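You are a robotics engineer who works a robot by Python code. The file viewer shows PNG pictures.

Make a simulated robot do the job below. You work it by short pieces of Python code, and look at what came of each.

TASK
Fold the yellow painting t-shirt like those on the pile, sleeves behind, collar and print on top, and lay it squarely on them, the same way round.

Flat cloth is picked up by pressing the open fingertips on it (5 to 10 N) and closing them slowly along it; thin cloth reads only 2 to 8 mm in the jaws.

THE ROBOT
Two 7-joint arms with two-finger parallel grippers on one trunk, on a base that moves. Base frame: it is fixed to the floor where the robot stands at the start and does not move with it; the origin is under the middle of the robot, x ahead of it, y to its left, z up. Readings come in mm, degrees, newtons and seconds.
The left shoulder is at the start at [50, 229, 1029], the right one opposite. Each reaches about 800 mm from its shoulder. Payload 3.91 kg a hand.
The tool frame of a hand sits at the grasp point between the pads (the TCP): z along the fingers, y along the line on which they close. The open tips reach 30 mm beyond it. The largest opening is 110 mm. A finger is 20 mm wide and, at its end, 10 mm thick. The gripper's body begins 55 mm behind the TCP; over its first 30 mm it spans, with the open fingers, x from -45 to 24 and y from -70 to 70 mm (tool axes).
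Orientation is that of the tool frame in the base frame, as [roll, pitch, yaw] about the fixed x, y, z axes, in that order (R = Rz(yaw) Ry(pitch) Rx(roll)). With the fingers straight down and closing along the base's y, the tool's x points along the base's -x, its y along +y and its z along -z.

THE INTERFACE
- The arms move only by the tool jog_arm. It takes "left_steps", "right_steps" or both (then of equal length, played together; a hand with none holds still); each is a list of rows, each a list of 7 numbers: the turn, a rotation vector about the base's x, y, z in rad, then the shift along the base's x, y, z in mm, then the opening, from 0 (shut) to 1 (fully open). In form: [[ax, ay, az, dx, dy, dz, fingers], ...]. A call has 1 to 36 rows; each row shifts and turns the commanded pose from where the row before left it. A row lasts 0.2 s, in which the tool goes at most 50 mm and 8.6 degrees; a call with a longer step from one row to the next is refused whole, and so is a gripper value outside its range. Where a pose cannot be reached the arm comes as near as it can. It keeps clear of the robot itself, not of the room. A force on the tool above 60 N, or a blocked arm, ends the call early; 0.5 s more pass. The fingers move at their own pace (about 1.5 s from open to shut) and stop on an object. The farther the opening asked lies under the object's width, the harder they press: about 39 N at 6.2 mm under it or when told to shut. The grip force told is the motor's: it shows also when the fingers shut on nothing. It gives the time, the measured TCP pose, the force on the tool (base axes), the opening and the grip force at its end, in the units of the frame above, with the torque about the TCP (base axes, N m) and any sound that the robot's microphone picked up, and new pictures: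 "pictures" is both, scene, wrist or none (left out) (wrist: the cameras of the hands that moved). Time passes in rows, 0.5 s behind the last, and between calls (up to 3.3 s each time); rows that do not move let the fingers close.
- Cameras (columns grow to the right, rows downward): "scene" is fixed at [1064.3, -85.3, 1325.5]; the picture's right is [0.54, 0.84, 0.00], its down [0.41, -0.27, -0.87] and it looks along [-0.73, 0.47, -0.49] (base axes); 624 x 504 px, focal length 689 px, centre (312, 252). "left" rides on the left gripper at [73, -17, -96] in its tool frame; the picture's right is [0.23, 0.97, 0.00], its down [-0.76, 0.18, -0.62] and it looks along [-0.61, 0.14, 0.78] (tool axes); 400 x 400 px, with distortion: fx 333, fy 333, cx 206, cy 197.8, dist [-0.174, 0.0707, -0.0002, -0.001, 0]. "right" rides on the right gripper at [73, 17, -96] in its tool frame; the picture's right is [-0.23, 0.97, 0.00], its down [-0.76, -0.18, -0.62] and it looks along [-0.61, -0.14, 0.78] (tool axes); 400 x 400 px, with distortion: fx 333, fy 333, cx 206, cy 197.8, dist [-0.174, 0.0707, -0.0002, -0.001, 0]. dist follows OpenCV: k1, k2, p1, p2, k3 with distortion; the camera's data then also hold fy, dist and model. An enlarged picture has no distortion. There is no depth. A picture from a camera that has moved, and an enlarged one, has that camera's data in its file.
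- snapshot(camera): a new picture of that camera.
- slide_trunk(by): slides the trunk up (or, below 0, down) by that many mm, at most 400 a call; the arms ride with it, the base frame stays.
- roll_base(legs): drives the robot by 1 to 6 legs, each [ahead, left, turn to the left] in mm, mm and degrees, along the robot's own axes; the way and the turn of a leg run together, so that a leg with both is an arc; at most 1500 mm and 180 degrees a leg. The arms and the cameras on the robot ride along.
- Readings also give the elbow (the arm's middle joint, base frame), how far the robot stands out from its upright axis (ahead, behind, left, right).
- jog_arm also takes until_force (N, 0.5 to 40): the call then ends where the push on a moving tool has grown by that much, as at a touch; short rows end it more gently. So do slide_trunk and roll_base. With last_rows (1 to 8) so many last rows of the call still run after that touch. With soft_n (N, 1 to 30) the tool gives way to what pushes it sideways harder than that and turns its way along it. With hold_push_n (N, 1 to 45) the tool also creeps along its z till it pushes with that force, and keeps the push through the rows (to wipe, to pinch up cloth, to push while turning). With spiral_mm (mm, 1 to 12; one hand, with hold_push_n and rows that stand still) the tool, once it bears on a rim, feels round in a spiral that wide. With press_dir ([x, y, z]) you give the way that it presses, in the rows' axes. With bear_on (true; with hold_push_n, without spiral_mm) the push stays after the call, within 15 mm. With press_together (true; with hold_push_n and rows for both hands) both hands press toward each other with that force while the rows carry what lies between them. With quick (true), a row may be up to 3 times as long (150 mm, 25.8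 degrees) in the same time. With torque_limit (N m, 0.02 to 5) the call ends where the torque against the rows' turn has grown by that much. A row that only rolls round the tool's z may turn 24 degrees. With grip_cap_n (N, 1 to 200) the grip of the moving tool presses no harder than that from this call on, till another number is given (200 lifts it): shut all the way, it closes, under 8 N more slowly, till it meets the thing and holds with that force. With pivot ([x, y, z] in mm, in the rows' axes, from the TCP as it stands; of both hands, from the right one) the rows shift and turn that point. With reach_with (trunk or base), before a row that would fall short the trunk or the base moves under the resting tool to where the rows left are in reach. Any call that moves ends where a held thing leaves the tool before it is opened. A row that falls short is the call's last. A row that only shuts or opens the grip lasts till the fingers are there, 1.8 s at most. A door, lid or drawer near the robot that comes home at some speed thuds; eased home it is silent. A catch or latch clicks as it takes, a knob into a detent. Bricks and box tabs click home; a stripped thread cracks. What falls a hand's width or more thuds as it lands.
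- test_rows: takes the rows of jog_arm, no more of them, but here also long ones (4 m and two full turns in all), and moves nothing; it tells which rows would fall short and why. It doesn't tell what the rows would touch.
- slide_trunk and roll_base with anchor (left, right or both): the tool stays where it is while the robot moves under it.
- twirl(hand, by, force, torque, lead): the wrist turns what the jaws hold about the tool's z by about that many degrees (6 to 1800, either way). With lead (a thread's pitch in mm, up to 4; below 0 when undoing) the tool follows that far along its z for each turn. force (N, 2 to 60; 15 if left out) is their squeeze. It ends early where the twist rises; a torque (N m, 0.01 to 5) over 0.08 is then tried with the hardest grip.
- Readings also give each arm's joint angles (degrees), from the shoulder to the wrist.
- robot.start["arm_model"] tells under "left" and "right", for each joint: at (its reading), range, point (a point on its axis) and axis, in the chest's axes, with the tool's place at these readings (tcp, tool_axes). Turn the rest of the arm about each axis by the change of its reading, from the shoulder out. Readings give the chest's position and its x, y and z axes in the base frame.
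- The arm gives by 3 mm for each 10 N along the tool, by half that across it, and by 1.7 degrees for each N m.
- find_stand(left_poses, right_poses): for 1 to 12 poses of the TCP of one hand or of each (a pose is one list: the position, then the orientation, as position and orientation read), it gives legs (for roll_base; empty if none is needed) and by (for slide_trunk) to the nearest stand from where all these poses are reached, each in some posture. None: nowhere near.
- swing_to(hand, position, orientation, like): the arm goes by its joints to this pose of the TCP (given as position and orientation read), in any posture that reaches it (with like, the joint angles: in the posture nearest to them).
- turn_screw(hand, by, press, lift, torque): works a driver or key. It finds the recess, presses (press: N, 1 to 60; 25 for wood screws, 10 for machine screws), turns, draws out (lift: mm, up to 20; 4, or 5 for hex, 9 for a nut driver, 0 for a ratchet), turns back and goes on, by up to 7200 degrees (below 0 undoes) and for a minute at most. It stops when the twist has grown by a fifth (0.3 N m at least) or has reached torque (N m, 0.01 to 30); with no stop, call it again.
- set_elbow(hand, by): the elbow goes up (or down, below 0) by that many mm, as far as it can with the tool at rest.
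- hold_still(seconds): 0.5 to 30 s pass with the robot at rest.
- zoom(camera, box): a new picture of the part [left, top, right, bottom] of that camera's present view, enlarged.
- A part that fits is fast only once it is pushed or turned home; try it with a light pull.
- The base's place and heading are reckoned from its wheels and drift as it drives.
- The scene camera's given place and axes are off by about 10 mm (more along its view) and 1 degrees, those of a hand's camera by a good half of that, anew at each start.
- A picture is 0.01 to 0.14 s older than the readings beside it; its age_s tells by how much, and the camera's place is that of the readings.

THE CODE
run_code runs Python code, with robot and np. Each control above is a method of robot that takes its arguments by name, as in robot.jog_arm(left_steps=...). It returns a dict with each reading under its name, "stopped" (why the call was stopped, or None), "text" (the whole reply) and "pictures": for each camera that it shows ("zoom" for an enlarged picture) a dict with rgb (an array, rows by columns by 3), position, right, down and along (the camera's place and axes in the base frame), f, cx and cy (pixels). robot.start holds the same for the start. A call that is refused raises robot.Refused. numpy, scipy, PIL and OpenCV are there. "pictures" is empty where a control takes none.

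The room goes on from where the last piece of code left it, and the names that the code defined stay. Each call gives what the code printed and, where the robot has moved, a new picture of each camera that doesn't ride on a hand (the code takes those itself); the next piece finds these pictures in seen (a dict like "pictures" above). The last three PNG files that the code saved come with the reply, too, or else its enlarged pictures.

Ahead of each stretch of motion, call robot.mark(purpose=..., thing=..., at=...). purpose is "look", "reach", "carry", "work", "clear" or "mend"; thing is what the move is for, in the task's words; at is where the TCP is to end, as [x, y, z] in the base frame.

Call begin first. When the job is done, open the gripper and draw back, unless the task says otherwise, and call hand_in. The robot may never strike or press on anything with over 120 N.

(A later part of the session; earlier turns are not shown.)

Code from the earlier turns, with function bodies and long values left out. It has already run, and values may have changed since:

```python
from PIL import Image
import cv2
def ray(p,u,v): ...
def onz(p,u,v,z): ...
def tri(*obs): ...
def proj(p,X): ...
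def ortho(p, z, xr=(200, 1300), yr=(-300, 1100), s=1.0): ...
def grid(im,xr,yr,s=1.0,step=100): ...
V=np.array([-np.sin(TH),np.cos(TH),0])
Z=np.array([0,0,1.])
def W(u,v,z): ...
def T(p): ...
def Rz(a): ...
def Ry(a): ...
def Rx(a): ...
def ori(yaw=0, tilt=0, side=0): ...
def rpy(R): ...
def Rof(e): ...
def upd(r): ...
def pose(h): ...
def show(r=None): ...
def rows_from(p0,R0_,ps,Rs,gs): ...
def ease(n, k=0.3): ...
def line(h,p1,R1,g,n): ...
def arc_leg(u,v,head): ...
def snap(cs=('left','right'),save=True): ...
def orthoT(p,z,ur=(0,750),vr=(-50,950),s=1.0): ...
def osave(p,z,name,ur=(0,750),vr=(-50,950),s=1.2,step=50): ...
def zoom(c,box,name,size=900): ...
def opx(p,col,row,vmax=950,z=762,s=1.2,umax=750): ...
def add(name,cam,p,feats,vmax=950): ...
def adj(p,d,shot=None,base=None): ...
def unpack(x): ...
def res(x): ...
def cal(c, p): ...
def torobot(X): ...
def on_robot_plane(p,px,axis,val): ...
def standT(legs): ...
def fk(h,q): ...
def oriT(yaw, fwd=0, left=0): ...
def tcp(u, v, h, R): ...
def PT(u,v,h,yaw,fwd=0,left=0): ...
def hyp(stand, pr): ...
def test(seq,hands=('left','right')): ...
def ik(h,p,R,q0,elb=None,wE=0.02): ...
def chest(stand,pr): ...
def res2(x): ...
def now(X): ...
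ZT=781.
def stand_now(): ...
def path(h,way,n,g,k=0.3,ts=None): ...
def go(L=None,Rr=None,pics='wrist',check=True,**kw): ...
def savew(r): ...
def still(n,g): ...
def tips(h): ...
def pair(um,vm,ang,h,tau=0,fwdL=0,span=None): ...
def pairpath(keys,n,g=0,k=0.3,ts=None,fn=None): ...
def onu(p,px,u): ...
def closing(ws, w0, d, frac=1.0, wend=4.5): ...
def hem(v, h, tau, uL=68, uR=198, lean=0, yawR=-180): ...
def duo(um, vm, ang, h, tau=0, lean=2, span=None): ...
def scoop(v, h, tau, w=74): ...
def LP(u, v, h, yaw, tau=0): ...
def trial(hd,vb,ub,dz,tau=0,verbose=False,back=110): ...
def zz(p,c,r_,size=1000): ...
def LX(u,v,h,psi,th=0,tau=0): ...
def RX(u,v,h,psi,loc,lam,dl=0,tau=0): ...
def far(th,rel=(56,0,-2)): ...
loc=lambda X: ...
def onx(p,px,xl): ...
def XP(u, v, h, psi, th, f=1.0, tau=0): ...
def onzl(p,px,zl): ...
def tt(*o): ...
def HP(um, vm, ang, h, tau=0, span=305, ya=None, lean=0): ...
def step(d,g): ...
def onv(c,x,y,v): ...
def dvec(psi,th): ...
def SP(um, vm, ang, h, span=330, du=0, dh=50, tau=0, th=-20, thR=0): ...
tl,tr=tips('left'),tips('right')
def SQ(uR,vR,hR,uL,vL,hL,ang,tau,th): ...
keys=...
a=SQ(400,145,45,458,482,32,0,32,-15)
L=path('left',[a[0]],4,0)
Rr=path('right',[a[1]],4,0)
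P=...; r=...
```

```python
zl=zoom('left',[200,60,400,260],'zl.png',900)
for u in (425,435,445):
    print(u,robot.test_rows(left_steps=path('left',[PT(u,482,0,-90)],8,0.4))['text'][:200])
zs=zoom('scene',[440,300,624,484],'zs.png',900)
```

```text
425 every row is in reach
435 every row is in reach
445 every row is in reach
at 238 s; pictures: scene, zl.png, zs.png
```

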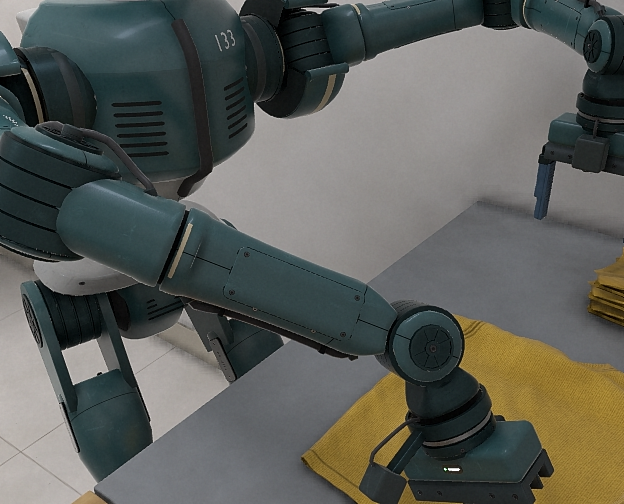

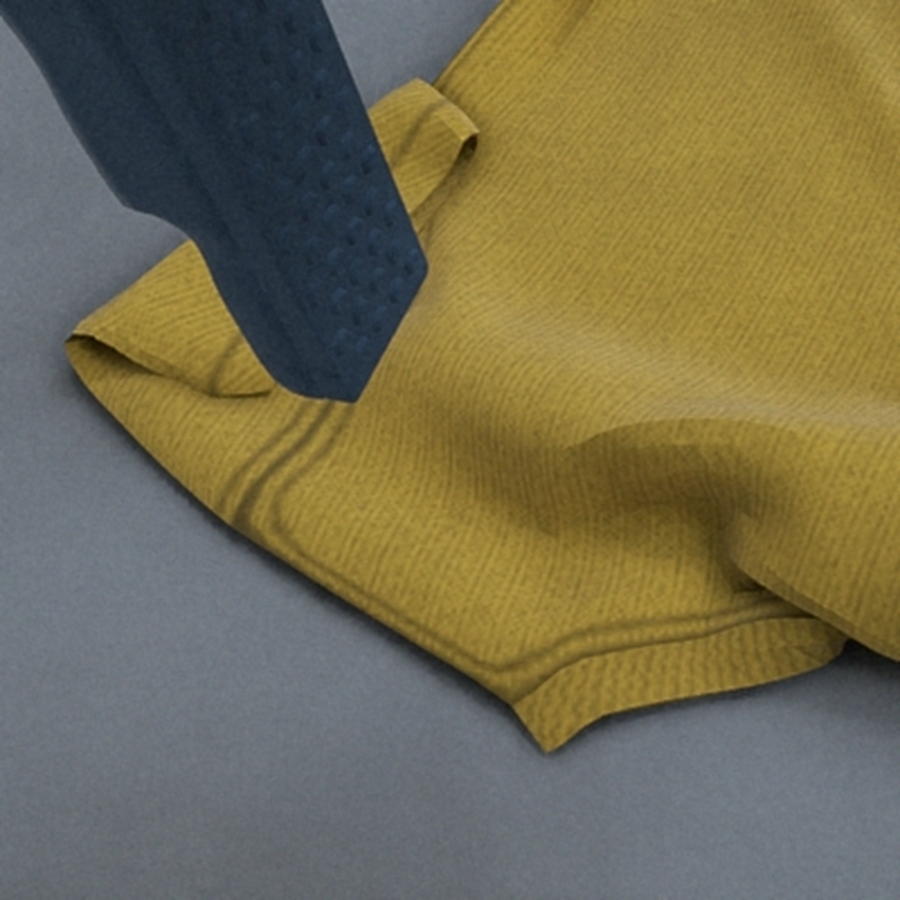

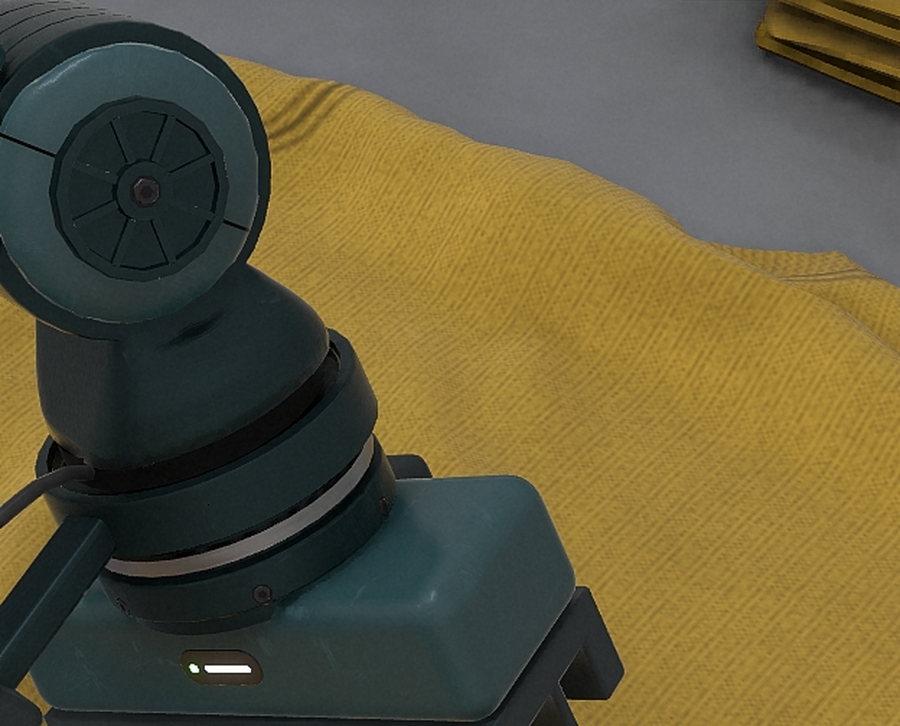

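```python
pl=PT(450,482,16,-97)
print(robot.test_rows(left_steps=path('left',[PT(450,482,-3,-97)],8,0.4))['text'][:200])
robot.mark(purpose='mend',thing='shoulder of the yellow painting t-shirt',at=[float(x) for x in pl[0]])
r=go(path('left',[PT(420,493,80,-96),pl],9,(0.9,36/110)),None,pics='wrist')
P=snap(('left',))
osave(cal('left',P['left']),ZT+3,'ol.png',(350,550),(400,600),4,25)
```

```text
every row is in reach
stopped: None t 240.7
left T [449.9 482.9 826.7] rpy [180.   -0.4 102.4] F [0.4, -0.1, 0.0] w 35.3 g 0.1 elbowT [ 168.5  559.8 1087.9] q [85.5, 23.8, -110.2, 31.3, 106.6, -75.3, -77.7]
right T [384.  145.  851.5] rpy [-147.7    0.   -70.4] F [1.2, 0.2, -0.2] w 3.8 g 31.7 elbowT [  55.7  -10.2 1134. ] q [95.0, 5.9, -122.0, 63.3, -99.2, 42.3, 146.2]
base [191.1, 213.7, 5.7] [-236.5  308.3    0. ] chest [188.2, 213.6, 1116.9] out [690.0, 300.0, 420.0, 320.0]
["left joints allow a turn about the tool's z of: [90.0, -250.0]"]
at 241 s; pictures: scene, left.png, ol.png
```

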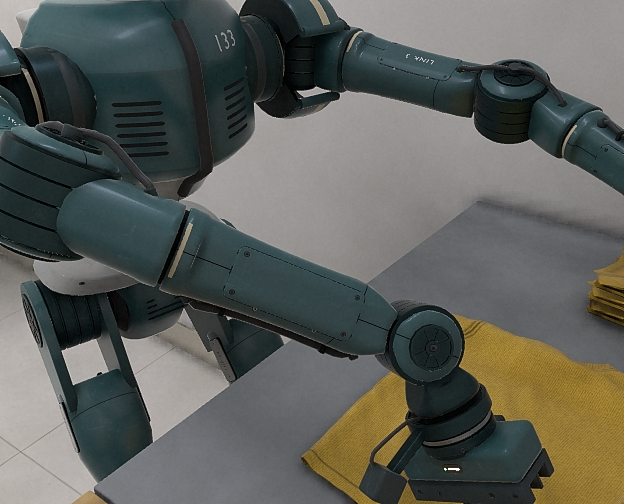

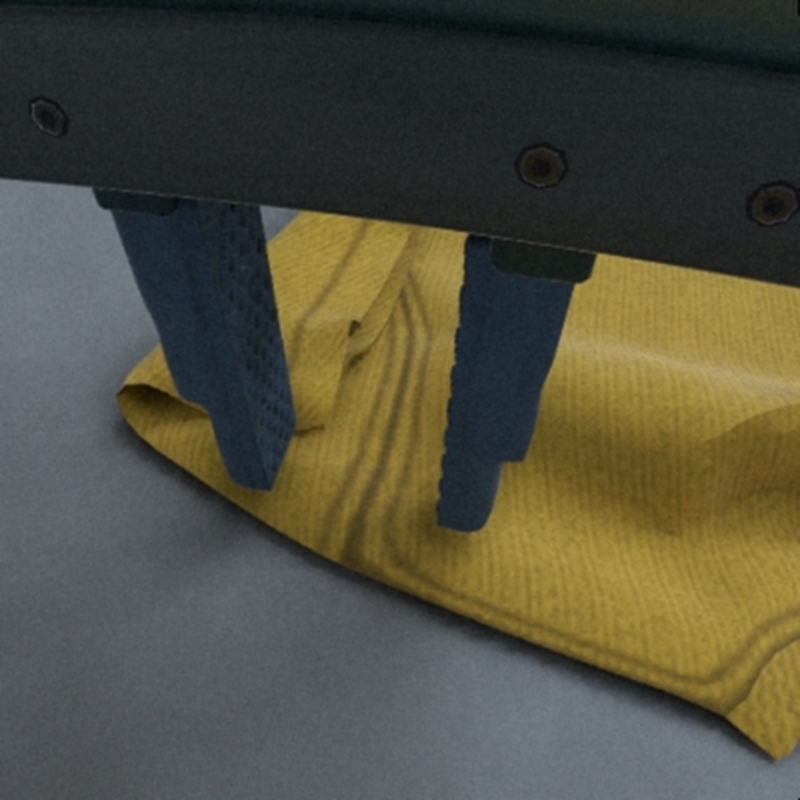

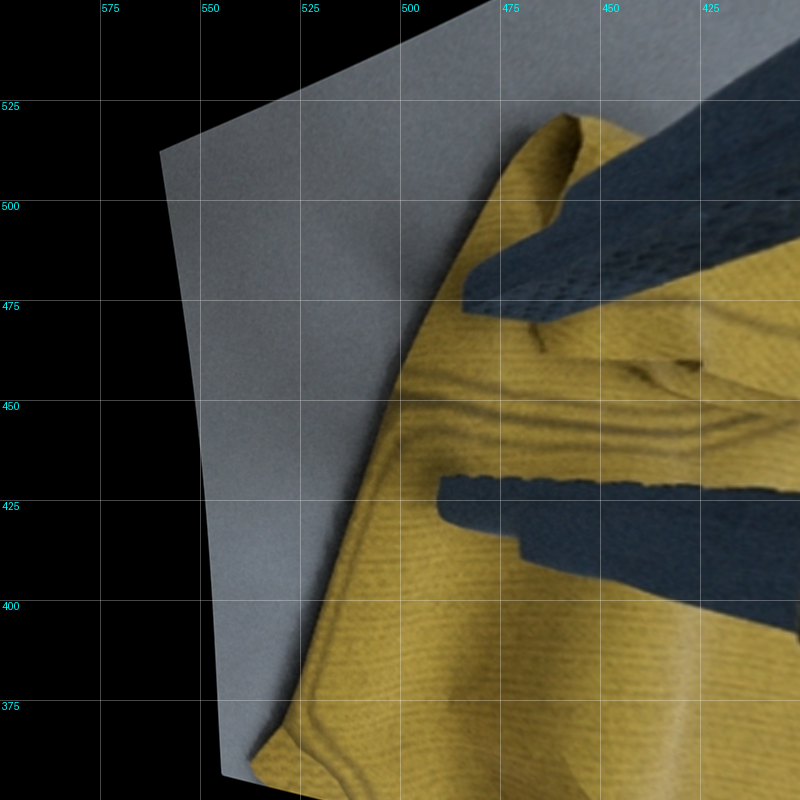

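```python
robot.mark(purpose='mend',thing='shoulder of the yellow painting t-shirt',at=[float(x) for x in PT(450,483,2,-97)[0]])
g0=36/110
ws=[31,26,21,16,12,8,4,0,0,0]
L=[step(-5*Z,g0),step(-4*Z,g0)]+still(4,g0)+still(len(ws),np.array(ws)/110)
r=go(L,None,pics='wrist',hold_push_n=7,press_dir=[0,0,-1],grip_cap_n=30)
P=snap(('left',));print(tips('left'),tips('right'))
```

```text
stopped: None t 244.6
left T [450.6 481.8 815. ] rpy [179.9  -0.3 102.7] F [0.0, 0.2, 6.8] w 3.8 g 28.6 elbowT [ 168.2  552.8 1078.1] q [83.7, 22.5, -109.2, 28.6, 106.2, -74.7, -78.7]
right T [383.6 144.7 851.8] rpy [-147.7    0.   -70.4] F [1.7, 0.3, -0.1] w 3.8 g 31.6 elbowT [  55.7  -10.2 1134. ] q [95.0, 5.9, -122.0, 63.3, -99.2, 42.3, 146.2]
base [191.1, 213.7, 5.7] [-236.5  308.3    0. ] chest [187.8, 213.2, 1116.9] out [690.0, 300.0, 420.0, 320.0]
["left joints allow a turn about the tool's z of: [90.0, -250.0]"]
[450.7 482.    4. ] [399.7 144.8  45.4]
at 245 s; pictures: scene, left.png
```

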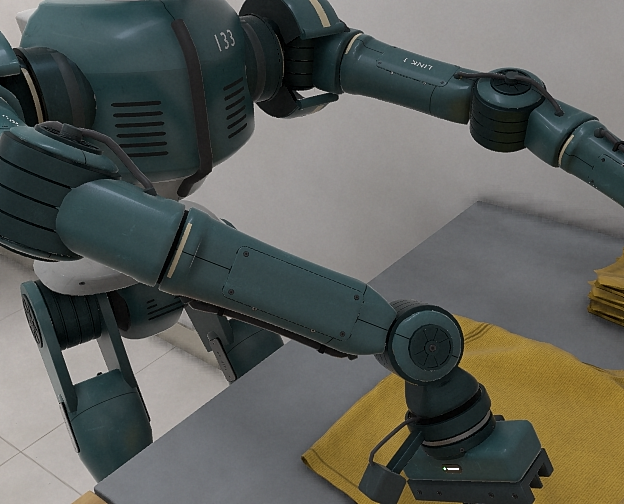

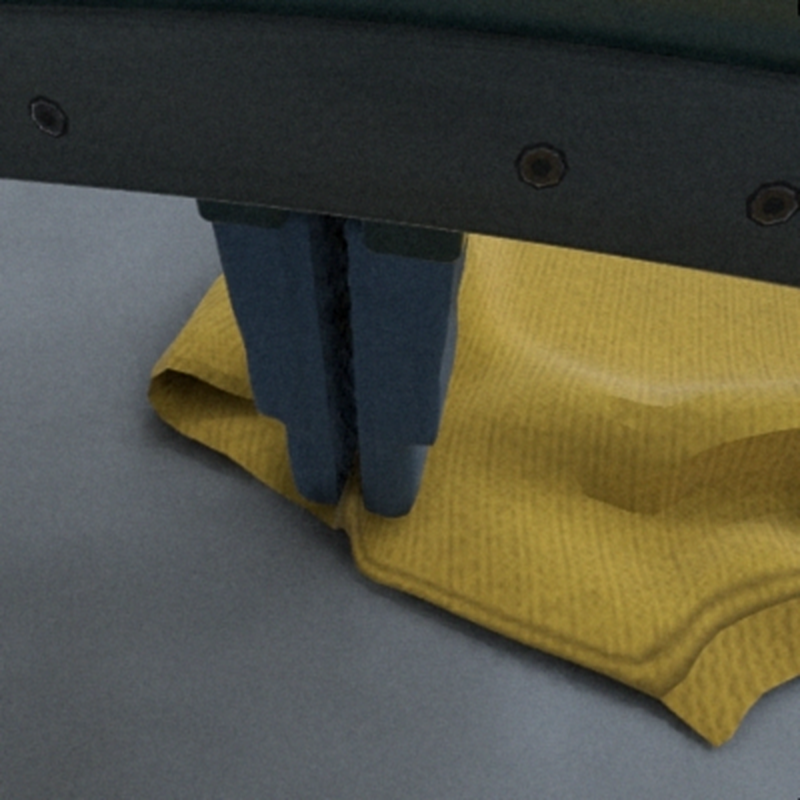

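```python
tl,tr=tips('left'),tips('right')
keys=[(*tr,*tl,0,0,0),
      (370,143,90,405,490,80,0,5,0),
      (230,138,250,245,498,250,0,8,0),
      (75,135,435,85,500,435,0,6,0)]
def SQ2(uR,vR,hR,uL,vL,hL,ang,tau,th,tauR=None):
    a=SQ(uR,vR,hR,uL,vL,hL,ang,tau,th)
    if tauR is not None: a[1]=SQ(uR,vR,hR,uL,vL,hL,ang,tauR,th)[1]
    return a
keys=[k+(t,) for k,t in zip(keys,(32,28,15,6))]
L,Rr=pairpath(keys,18,0,fn=SQ2)
robot.mark(purpose='mend',thing='yellow painting t-shirt',at=[float(x) for x in SQ2(*keys[-1])[0][0]])
r=go(L,Rr,pics='wrist')
```

```text
left max step [40.6  1.6] start off [-0.  -0.2 -0. ]
right max step [39.1  2.4] start off [-0.1 -0.1 -0.1]
stopped: None t 248.7
left T [  81.   501.  1240.5] rpy [174.2   0.3 109.2] F [0.6, -0.7, -0.7] w 3.8 g 28.9 elbowT [ -10.4  752.9 1280. ] q [157.5, 58.8, -102.2, 112.7, 136.5, -115.1, -16.4]
right T [  71.9  135.8 1245.6] rpy [-173.7   -0.2  -70.5] F [0.4, 1.2, 0.0] w 3.8 g 31.6 elbowT [-115.1  -97.  1341.9] q [144.4, 30.1, -96.5, 96.4, -45.8, 101.6, 145.9]
base [191.1, 213.7, 5.7] [-236.5  308.3    0. ] chest [188.4, 213.6, 1117.3] out [400.0, 300.0, 550.0, 430.0]
["left joints allow a turn about the tool's z of: [150.0, -190.0]", "right joints allow a turn about the tool's z of: [40.0, -330.0]"]
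at 249 s; pictures: scene
```

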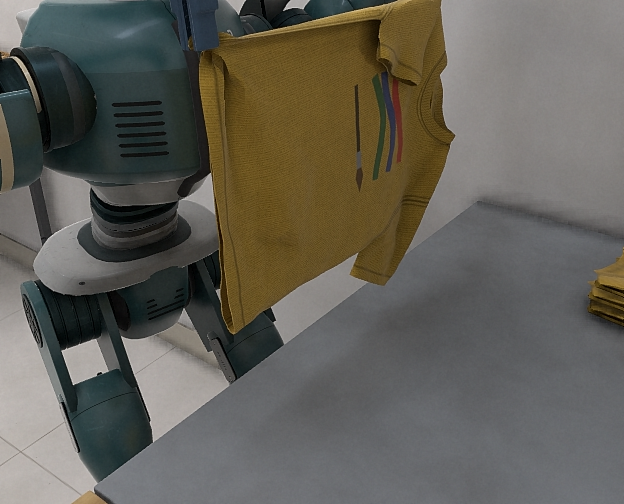

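```python
P=snap(('left','right','scene'))
```

```text
at 250 s; pictures: left.png, right.png, scene.png
```

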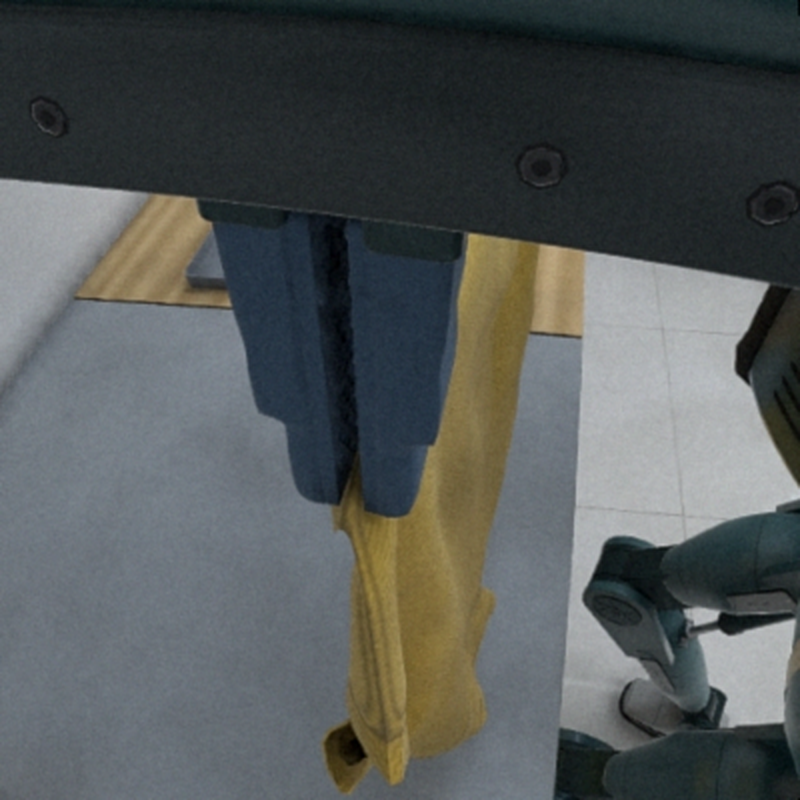

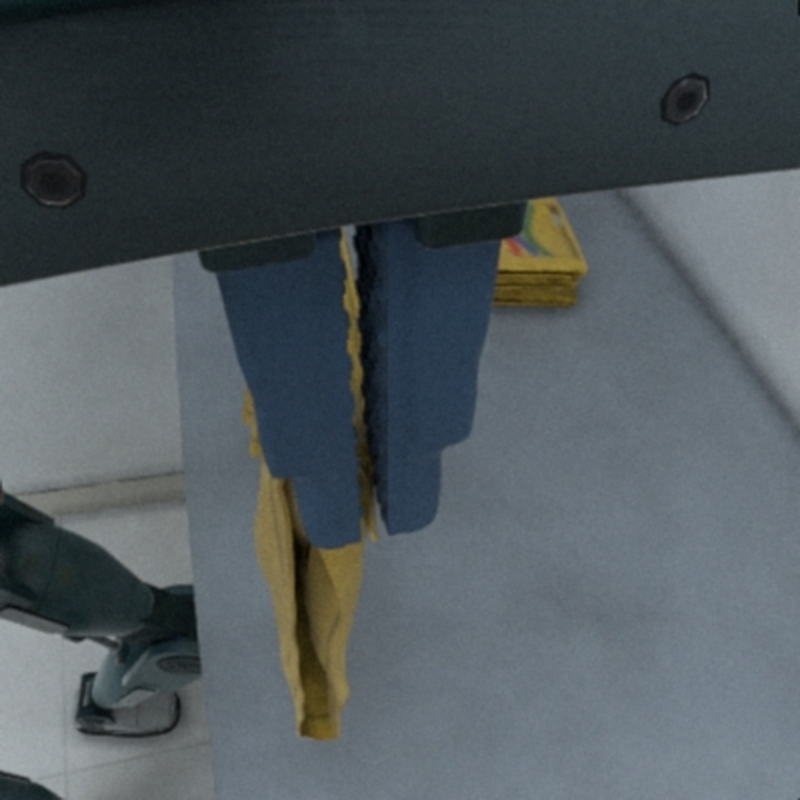

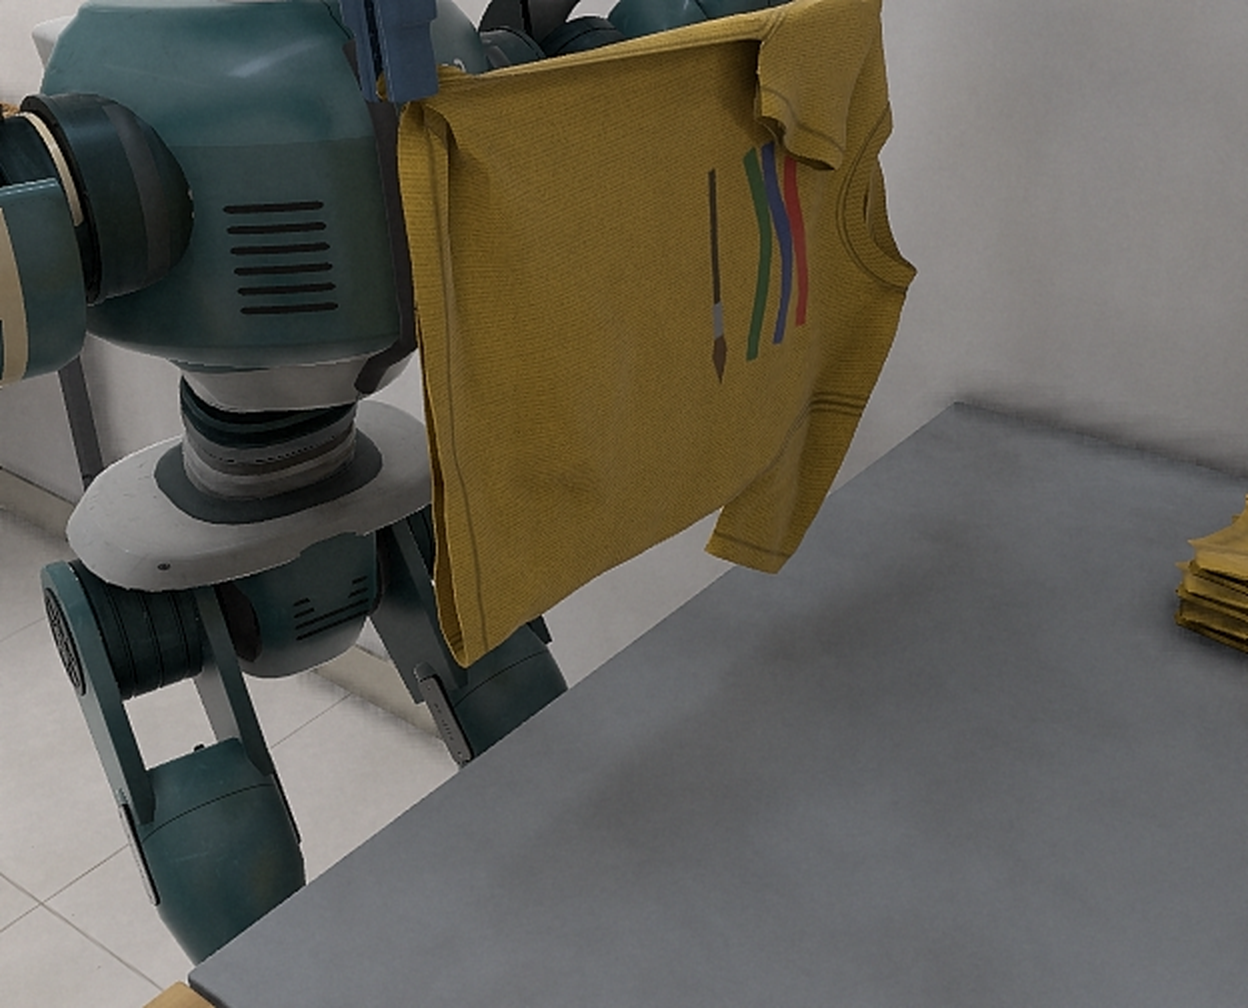

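```python
zs=zoom('scene',[160,0,500,340],'zs.png',1020)
cs=cal('scene',zs)
def planeview(c,u0,vr,hr,s,name):
    vs=np.arange(vr[1],vr[0],-1/s);hs=np.arange(hr[1],hr[0],-1/s)
    VV,HH=np.meshgrid(vs,hs);o=W(u0,0,ZT)
    X=o+VV[...,None]*V+HH[...,None]*Z
    q=proj(c,X.reshape(-1,3)).reshape(*VV.shape,2).astype(np.float32)
    im=cv2.remap(c['rgb'],q[...,0],q[...,1],cv2.INTER_LINEAR).copy()
    for v in range(int(vr[0]//50*50),vr[1],50):
        x=int((vr[1]-v)*s);cv2.line(im,(x,0),(x,im.shape[0]),(200,200,200),1);cv2.putText(im,str(v),(x+2,12),0,0.4,(0,255,255))
    for h in range(int(hr[0]//50*50),hr[1],50):
        y=int((hr[1]-h)*s);cv2.line(im,(0,y),(im.shape[1],y),(200,200,200),1);cv2.putText(im,str(h),(2,y+12),0,0.4,(0,255,255))
    Image.fromarray(im).save(name)
planeview(cs,72,(80,620),(0,480),1.8,'pv.png');print(tips('left'),tips('right'))
```

```text
[ 84.  500.8 429.7] [ 75.1 135.7 434.8]
at 250 s; pictures: zs.png, pv.png
```

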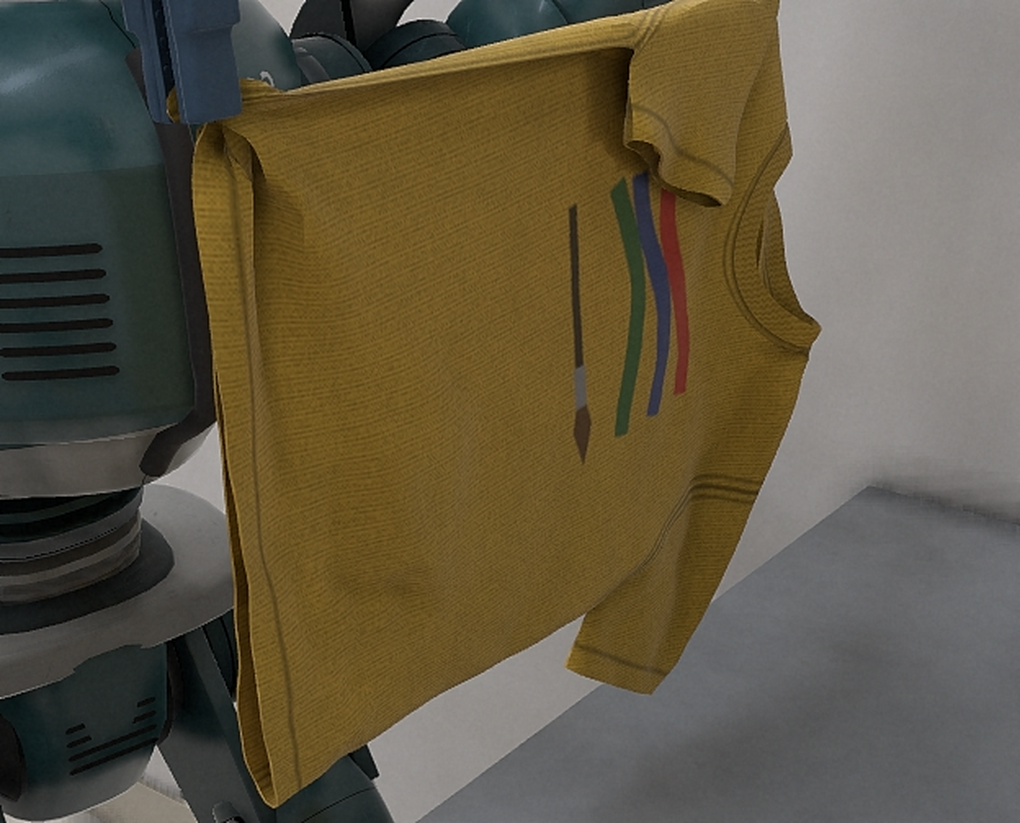

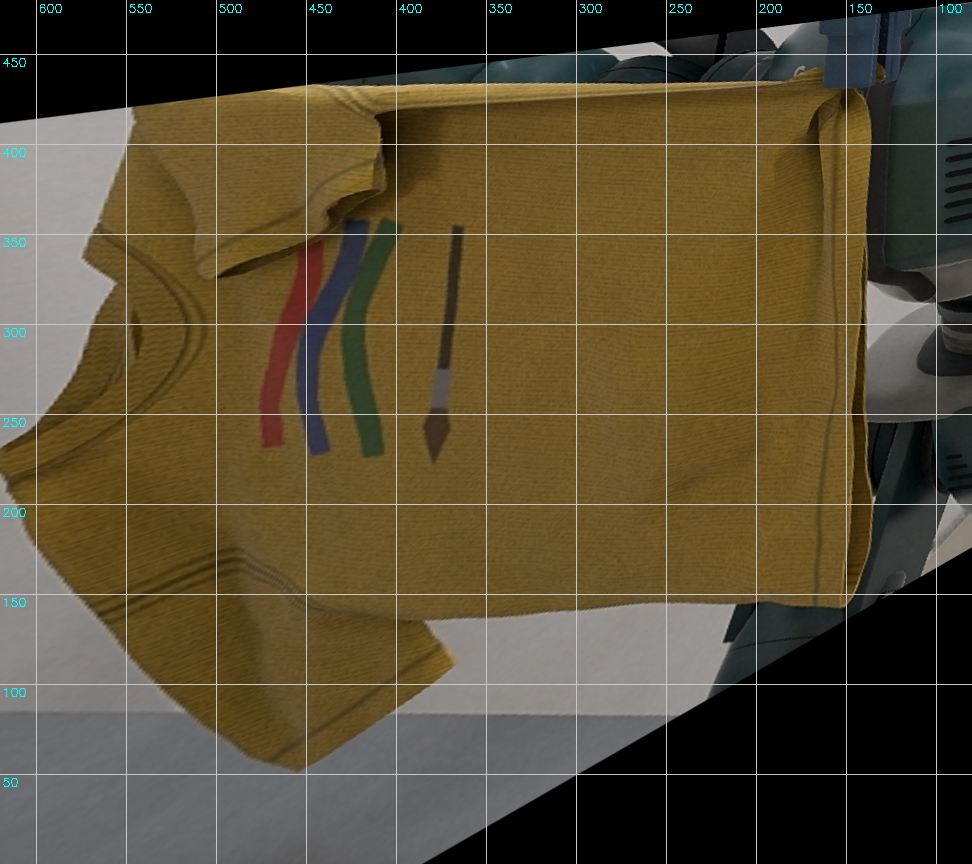

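```python
tl,tr=tips('left'),tips('right')
keys=[(*tr,*tl,0,6,0,6),
      (58,160,392,62,526,387,0,4,0,5),
      (120,158,305,123,524,300,0,8,0,10),
      (215,150,210,217,516,205,0,15,0,18),
      (300,142,120,302,508,115,0,22,0,26),
      (352,137,62,354,503,57,0,25,0,30)]
L,Rr=pairpath(keys,22,0,fn=SQ2)
robot.mark(purpose='mend',thing='yellow painting t-shirt',at=[float(x) for x in SQ2(*keys[-1])[0][0]])
r=go(L,Rr,pics='wrist')
if r is not None:
    P=snap(('left','right','scene'))
```

```text
left max step [31.5  1.7] start off [0.  0.2 0. ]
right max step [31.7  1.9] start off [-0.2  0.  -0. ]
stopped: None t 255.0
left T [341.4 502.9 865.8] rpy [155.3  -0.1 109.6] F [0.1, -0.7, -0.2] w 3.8 g 29.1 elbowT [  93.5  725.4 1149. ] q [103.6, 57.4, -122.3, 103.7, 67.7, -56.8, -21.3]
right T [338.  136.4 868.4] rpy [-150.6    0.2  -70.6] F [0.7, 1.2, 0.2] w 3.8 g 31.5 elbowT [  40.4  -44.2 1162.1] q [100.5, 12.6, -122.3, 78.3, -101.2, 45.7, 152.8]
base [191.1, 213.7, 5.7] [-236.5  308.3    0. ] chest [188.3, 213.6, 1117.0] out [630.0, 300.0, 550.0, 350.0]
["left joints allow a turn about the tool's z of: [150.0, -200.0]", "right joints allow a turn about the tool's z of: [20.0, -320.0]"]
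at 255 s; pictures: scene, left.png, right.png, scene.png
```

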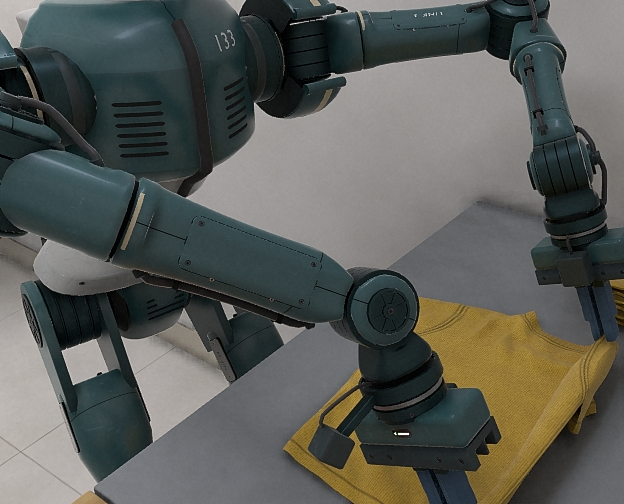

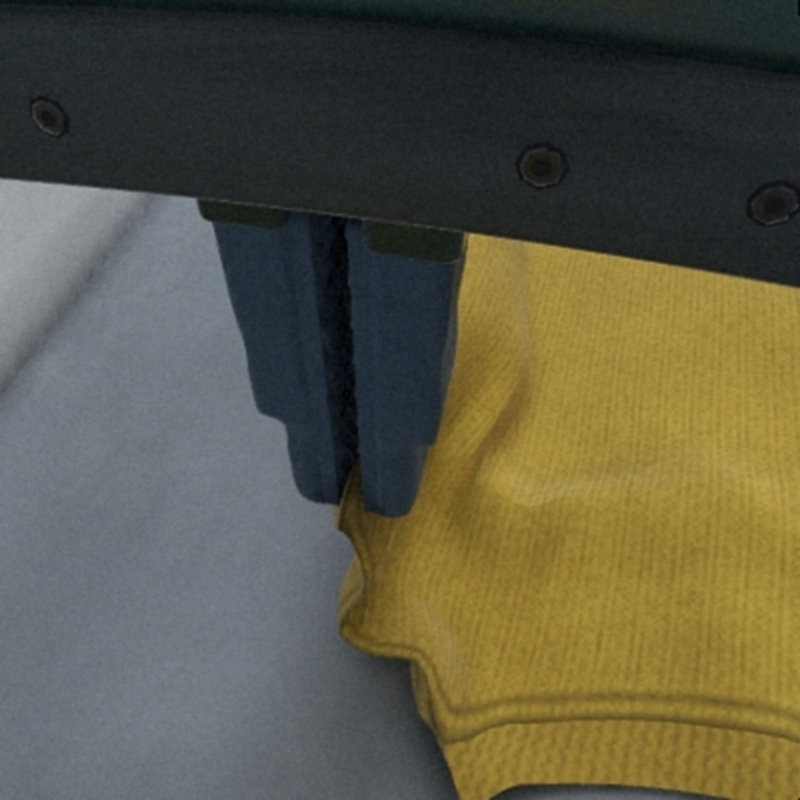

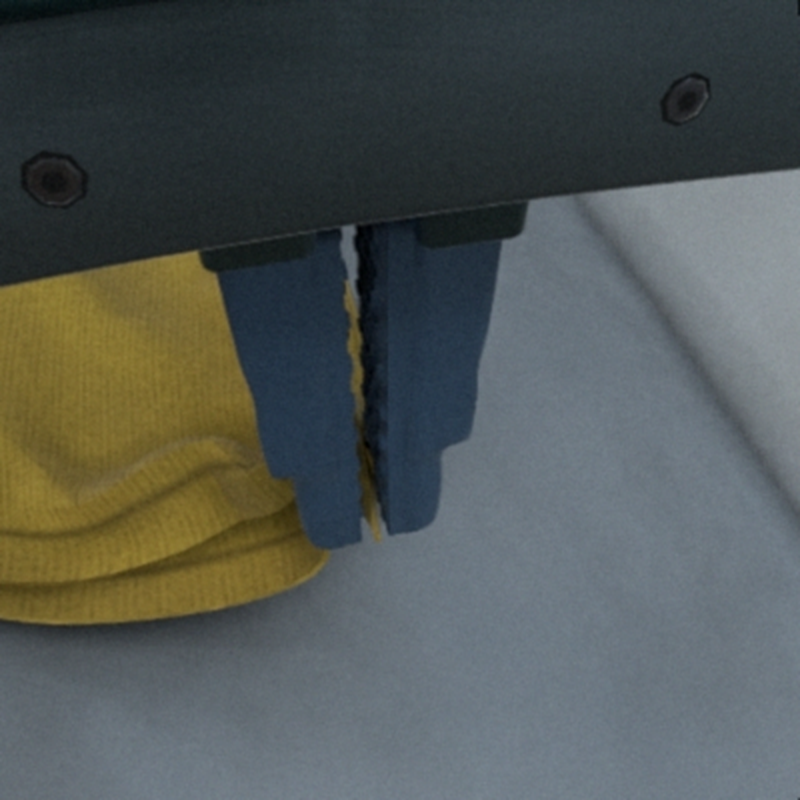

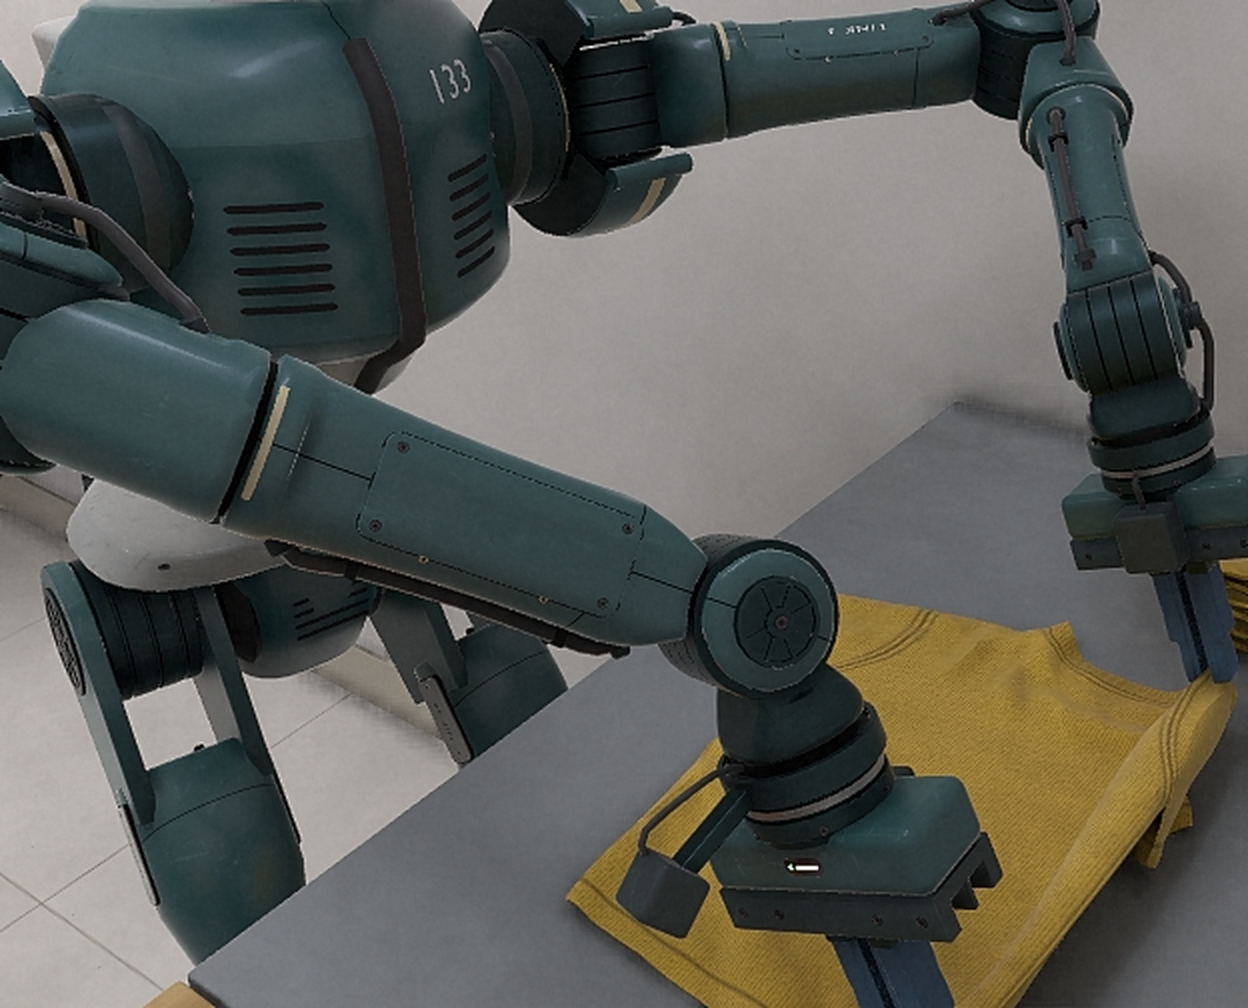

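```python
zs=zoom('scene',[400,270,624,470],'zs.png',1000)
osave(cal('scene',P['scene']),ZT+3,'os.png',(-20,480),(80,680),1.7,50)
osave(cal('left',P['left']),ZT+3,'ol.png',(150,450),(350,650),3,25)
```

```text
at 255 s; pictures: zs.png, os.png, ol.png
```

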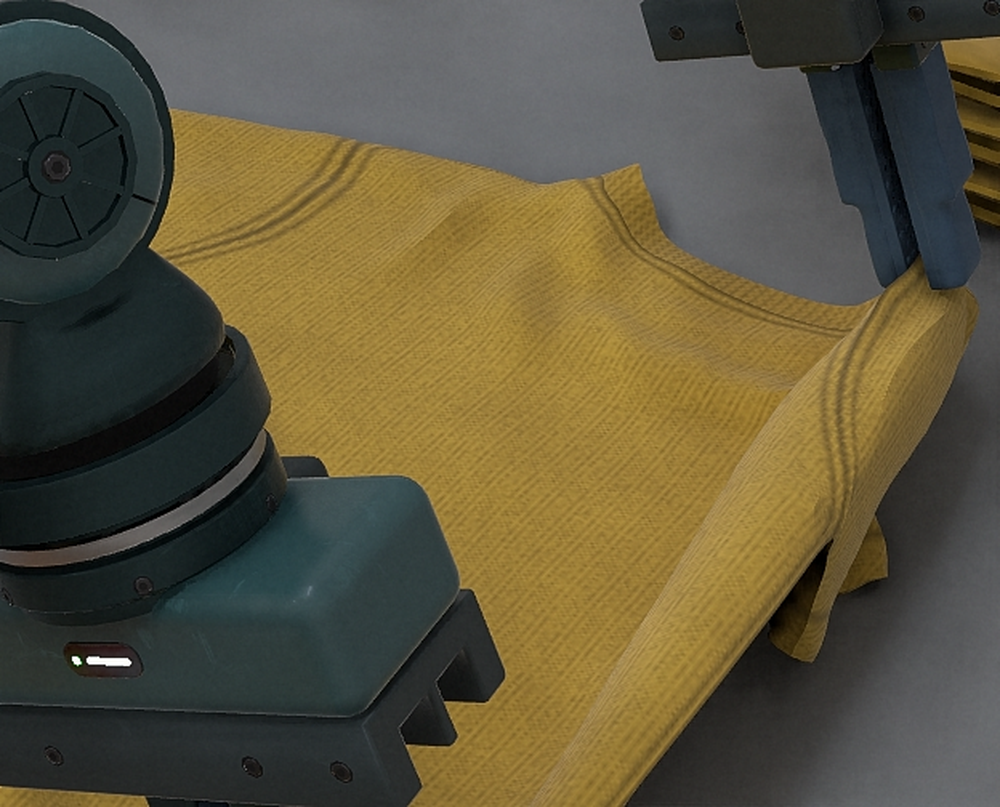

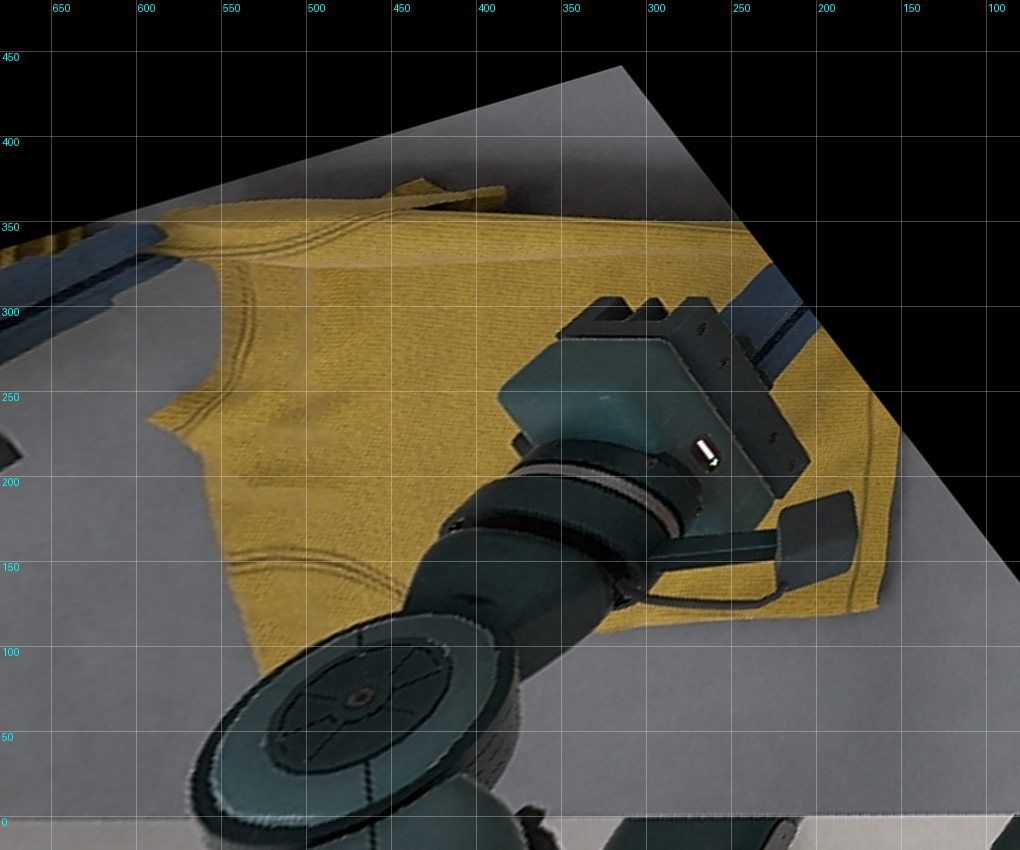

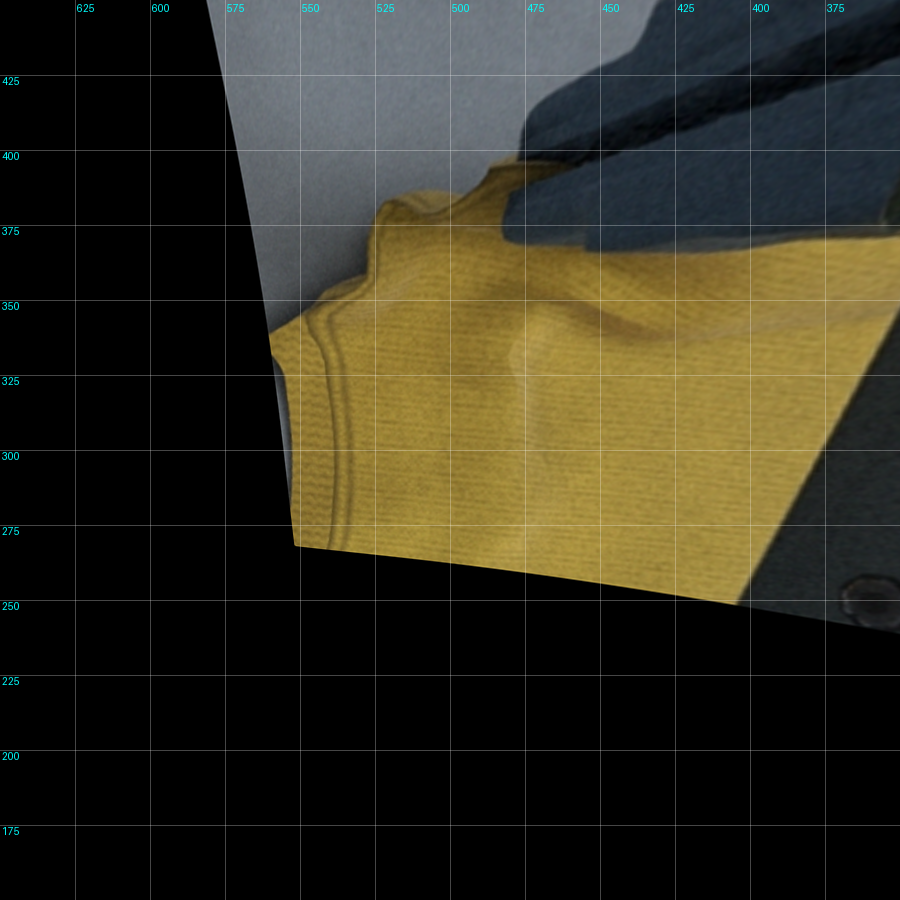

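```python
tl,tr=tips('left'),tips('right')
keys=[(*tr,*tl,0,25,0,30),
      (345,137,80,345,502,90,0,42,0,35),
      (352,137,48,358,502,52,0,45,0,35),
      (335,138,18,348,502,20,0,42,0,35)]
L,Rr=pairpath(keys,11,0,fn=SQ2)
robot.mark(purpose='work',thing='first side fold of the yellow painting t-shirt',at=[float(x) for x in SQ2(*keys[-1])[0][0]])
r=go(L,Rr,pics='wrist')
if r is not None:
    P=snap(('left','right'))
    zs=zoom('scene',[440,290,624,504],'zs.png',860)
```

```text
left max step [15.8  6.3] start off [ 0.2 -0.   0.1]
right max step [12.5  2. ] start off [0.3 0.  0.2]
stopped: None t 257.6
left T [327.3 501.7 823. ] rpy [137.7  -0.1 109.4] F [0.4, -0.8, 0.2] w 3.5 g 28.0 elbowT [  85.   736.7 1110.9] q [91.7, 60.5, -122.5, 112.6, 28.0, -54.9, 5.7]
right T [318.  138.  824.1] rpy [-144.9    0.   -70.5] F [1.6, 1.2, 0.2] w 3.8 g 32.2 elbowT [  28.8  -74.8 1091. ] q [86.2, 19.2, -110.1, 85.2, -128.0, 52.0, 162.4]
base [191.1, 213.7, 5.7] [-236.5  308.3    0. ] chest [188.3, 213.6, 1116.9] out [610.0, 300.0, 560.0, 380.0]
["left joints allow a turn about the tool's z of: [190.0, -260.0]", "right joints allow a turn about the tool's z of: [50.0, -360.0]"]
at 258 s; pictures: scene, left.png, right.png, zs.png
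```

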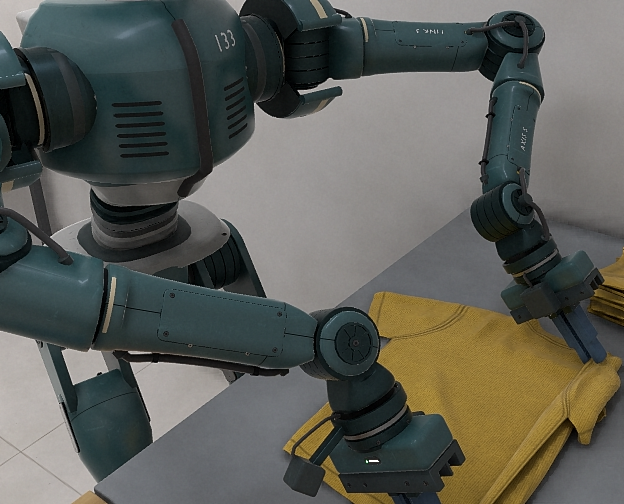

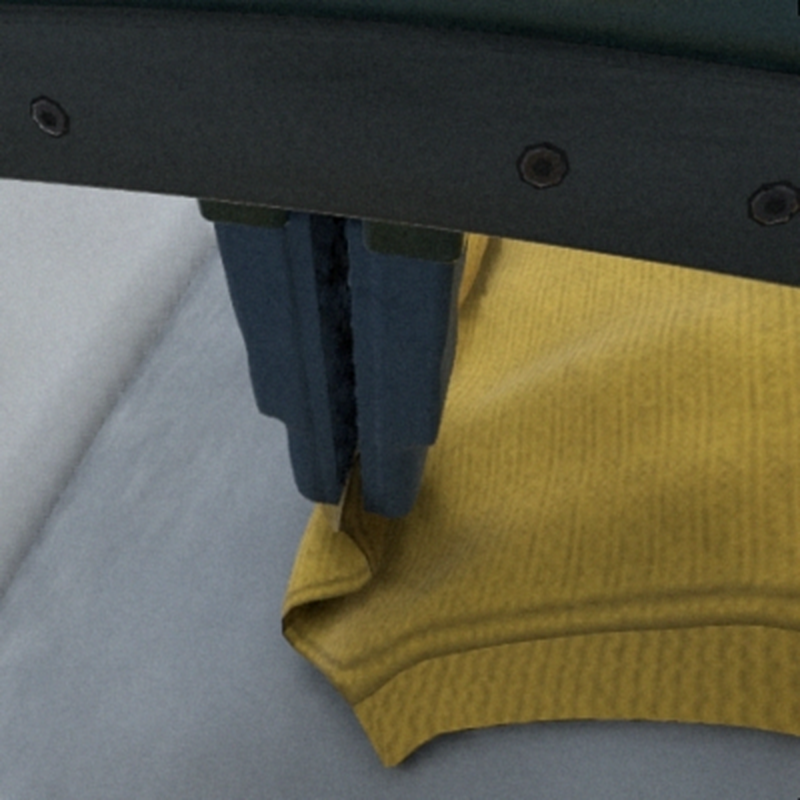

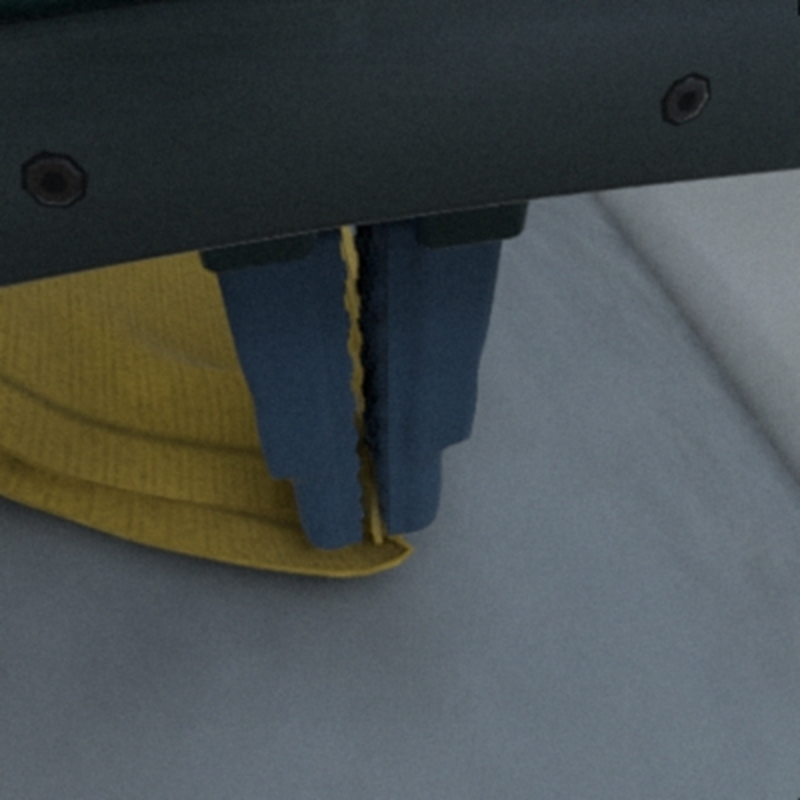

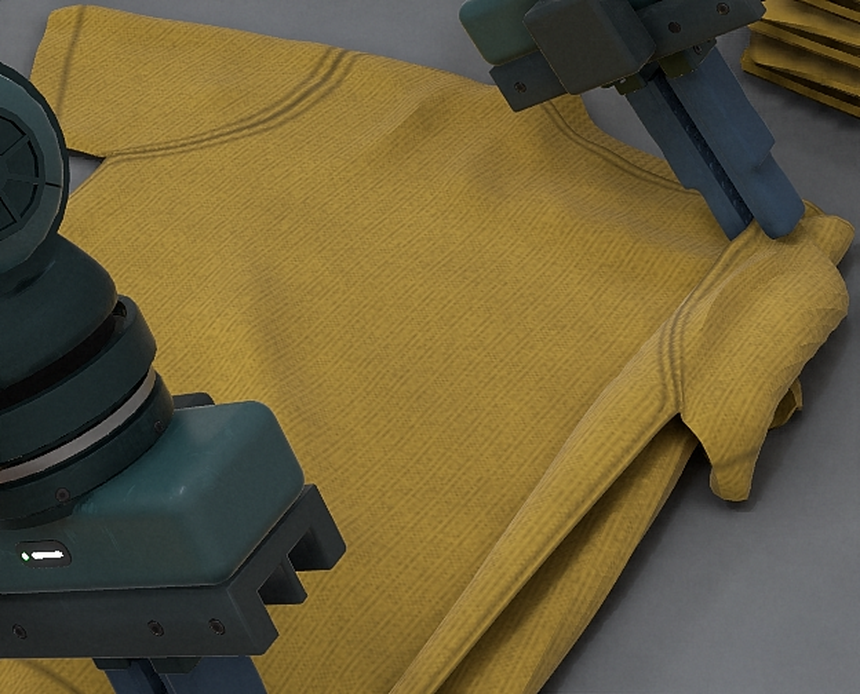

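```python
osave(cal('scene',robot.snapshot(camera='scene')['pictures']['scene']),ZT+6,'os.png',(-20,480),(80,680),1.7,50)
osave(cal('left',P['left']),ZT+5,'ol.png',(200,450),(400,650),3,25)
osave(cal('right',P['right']),ZT+5,'or.png',(200,450),(50,300),3,25)
```

```text
at 258 s; pictures: os.png, ol.png, or.png
```

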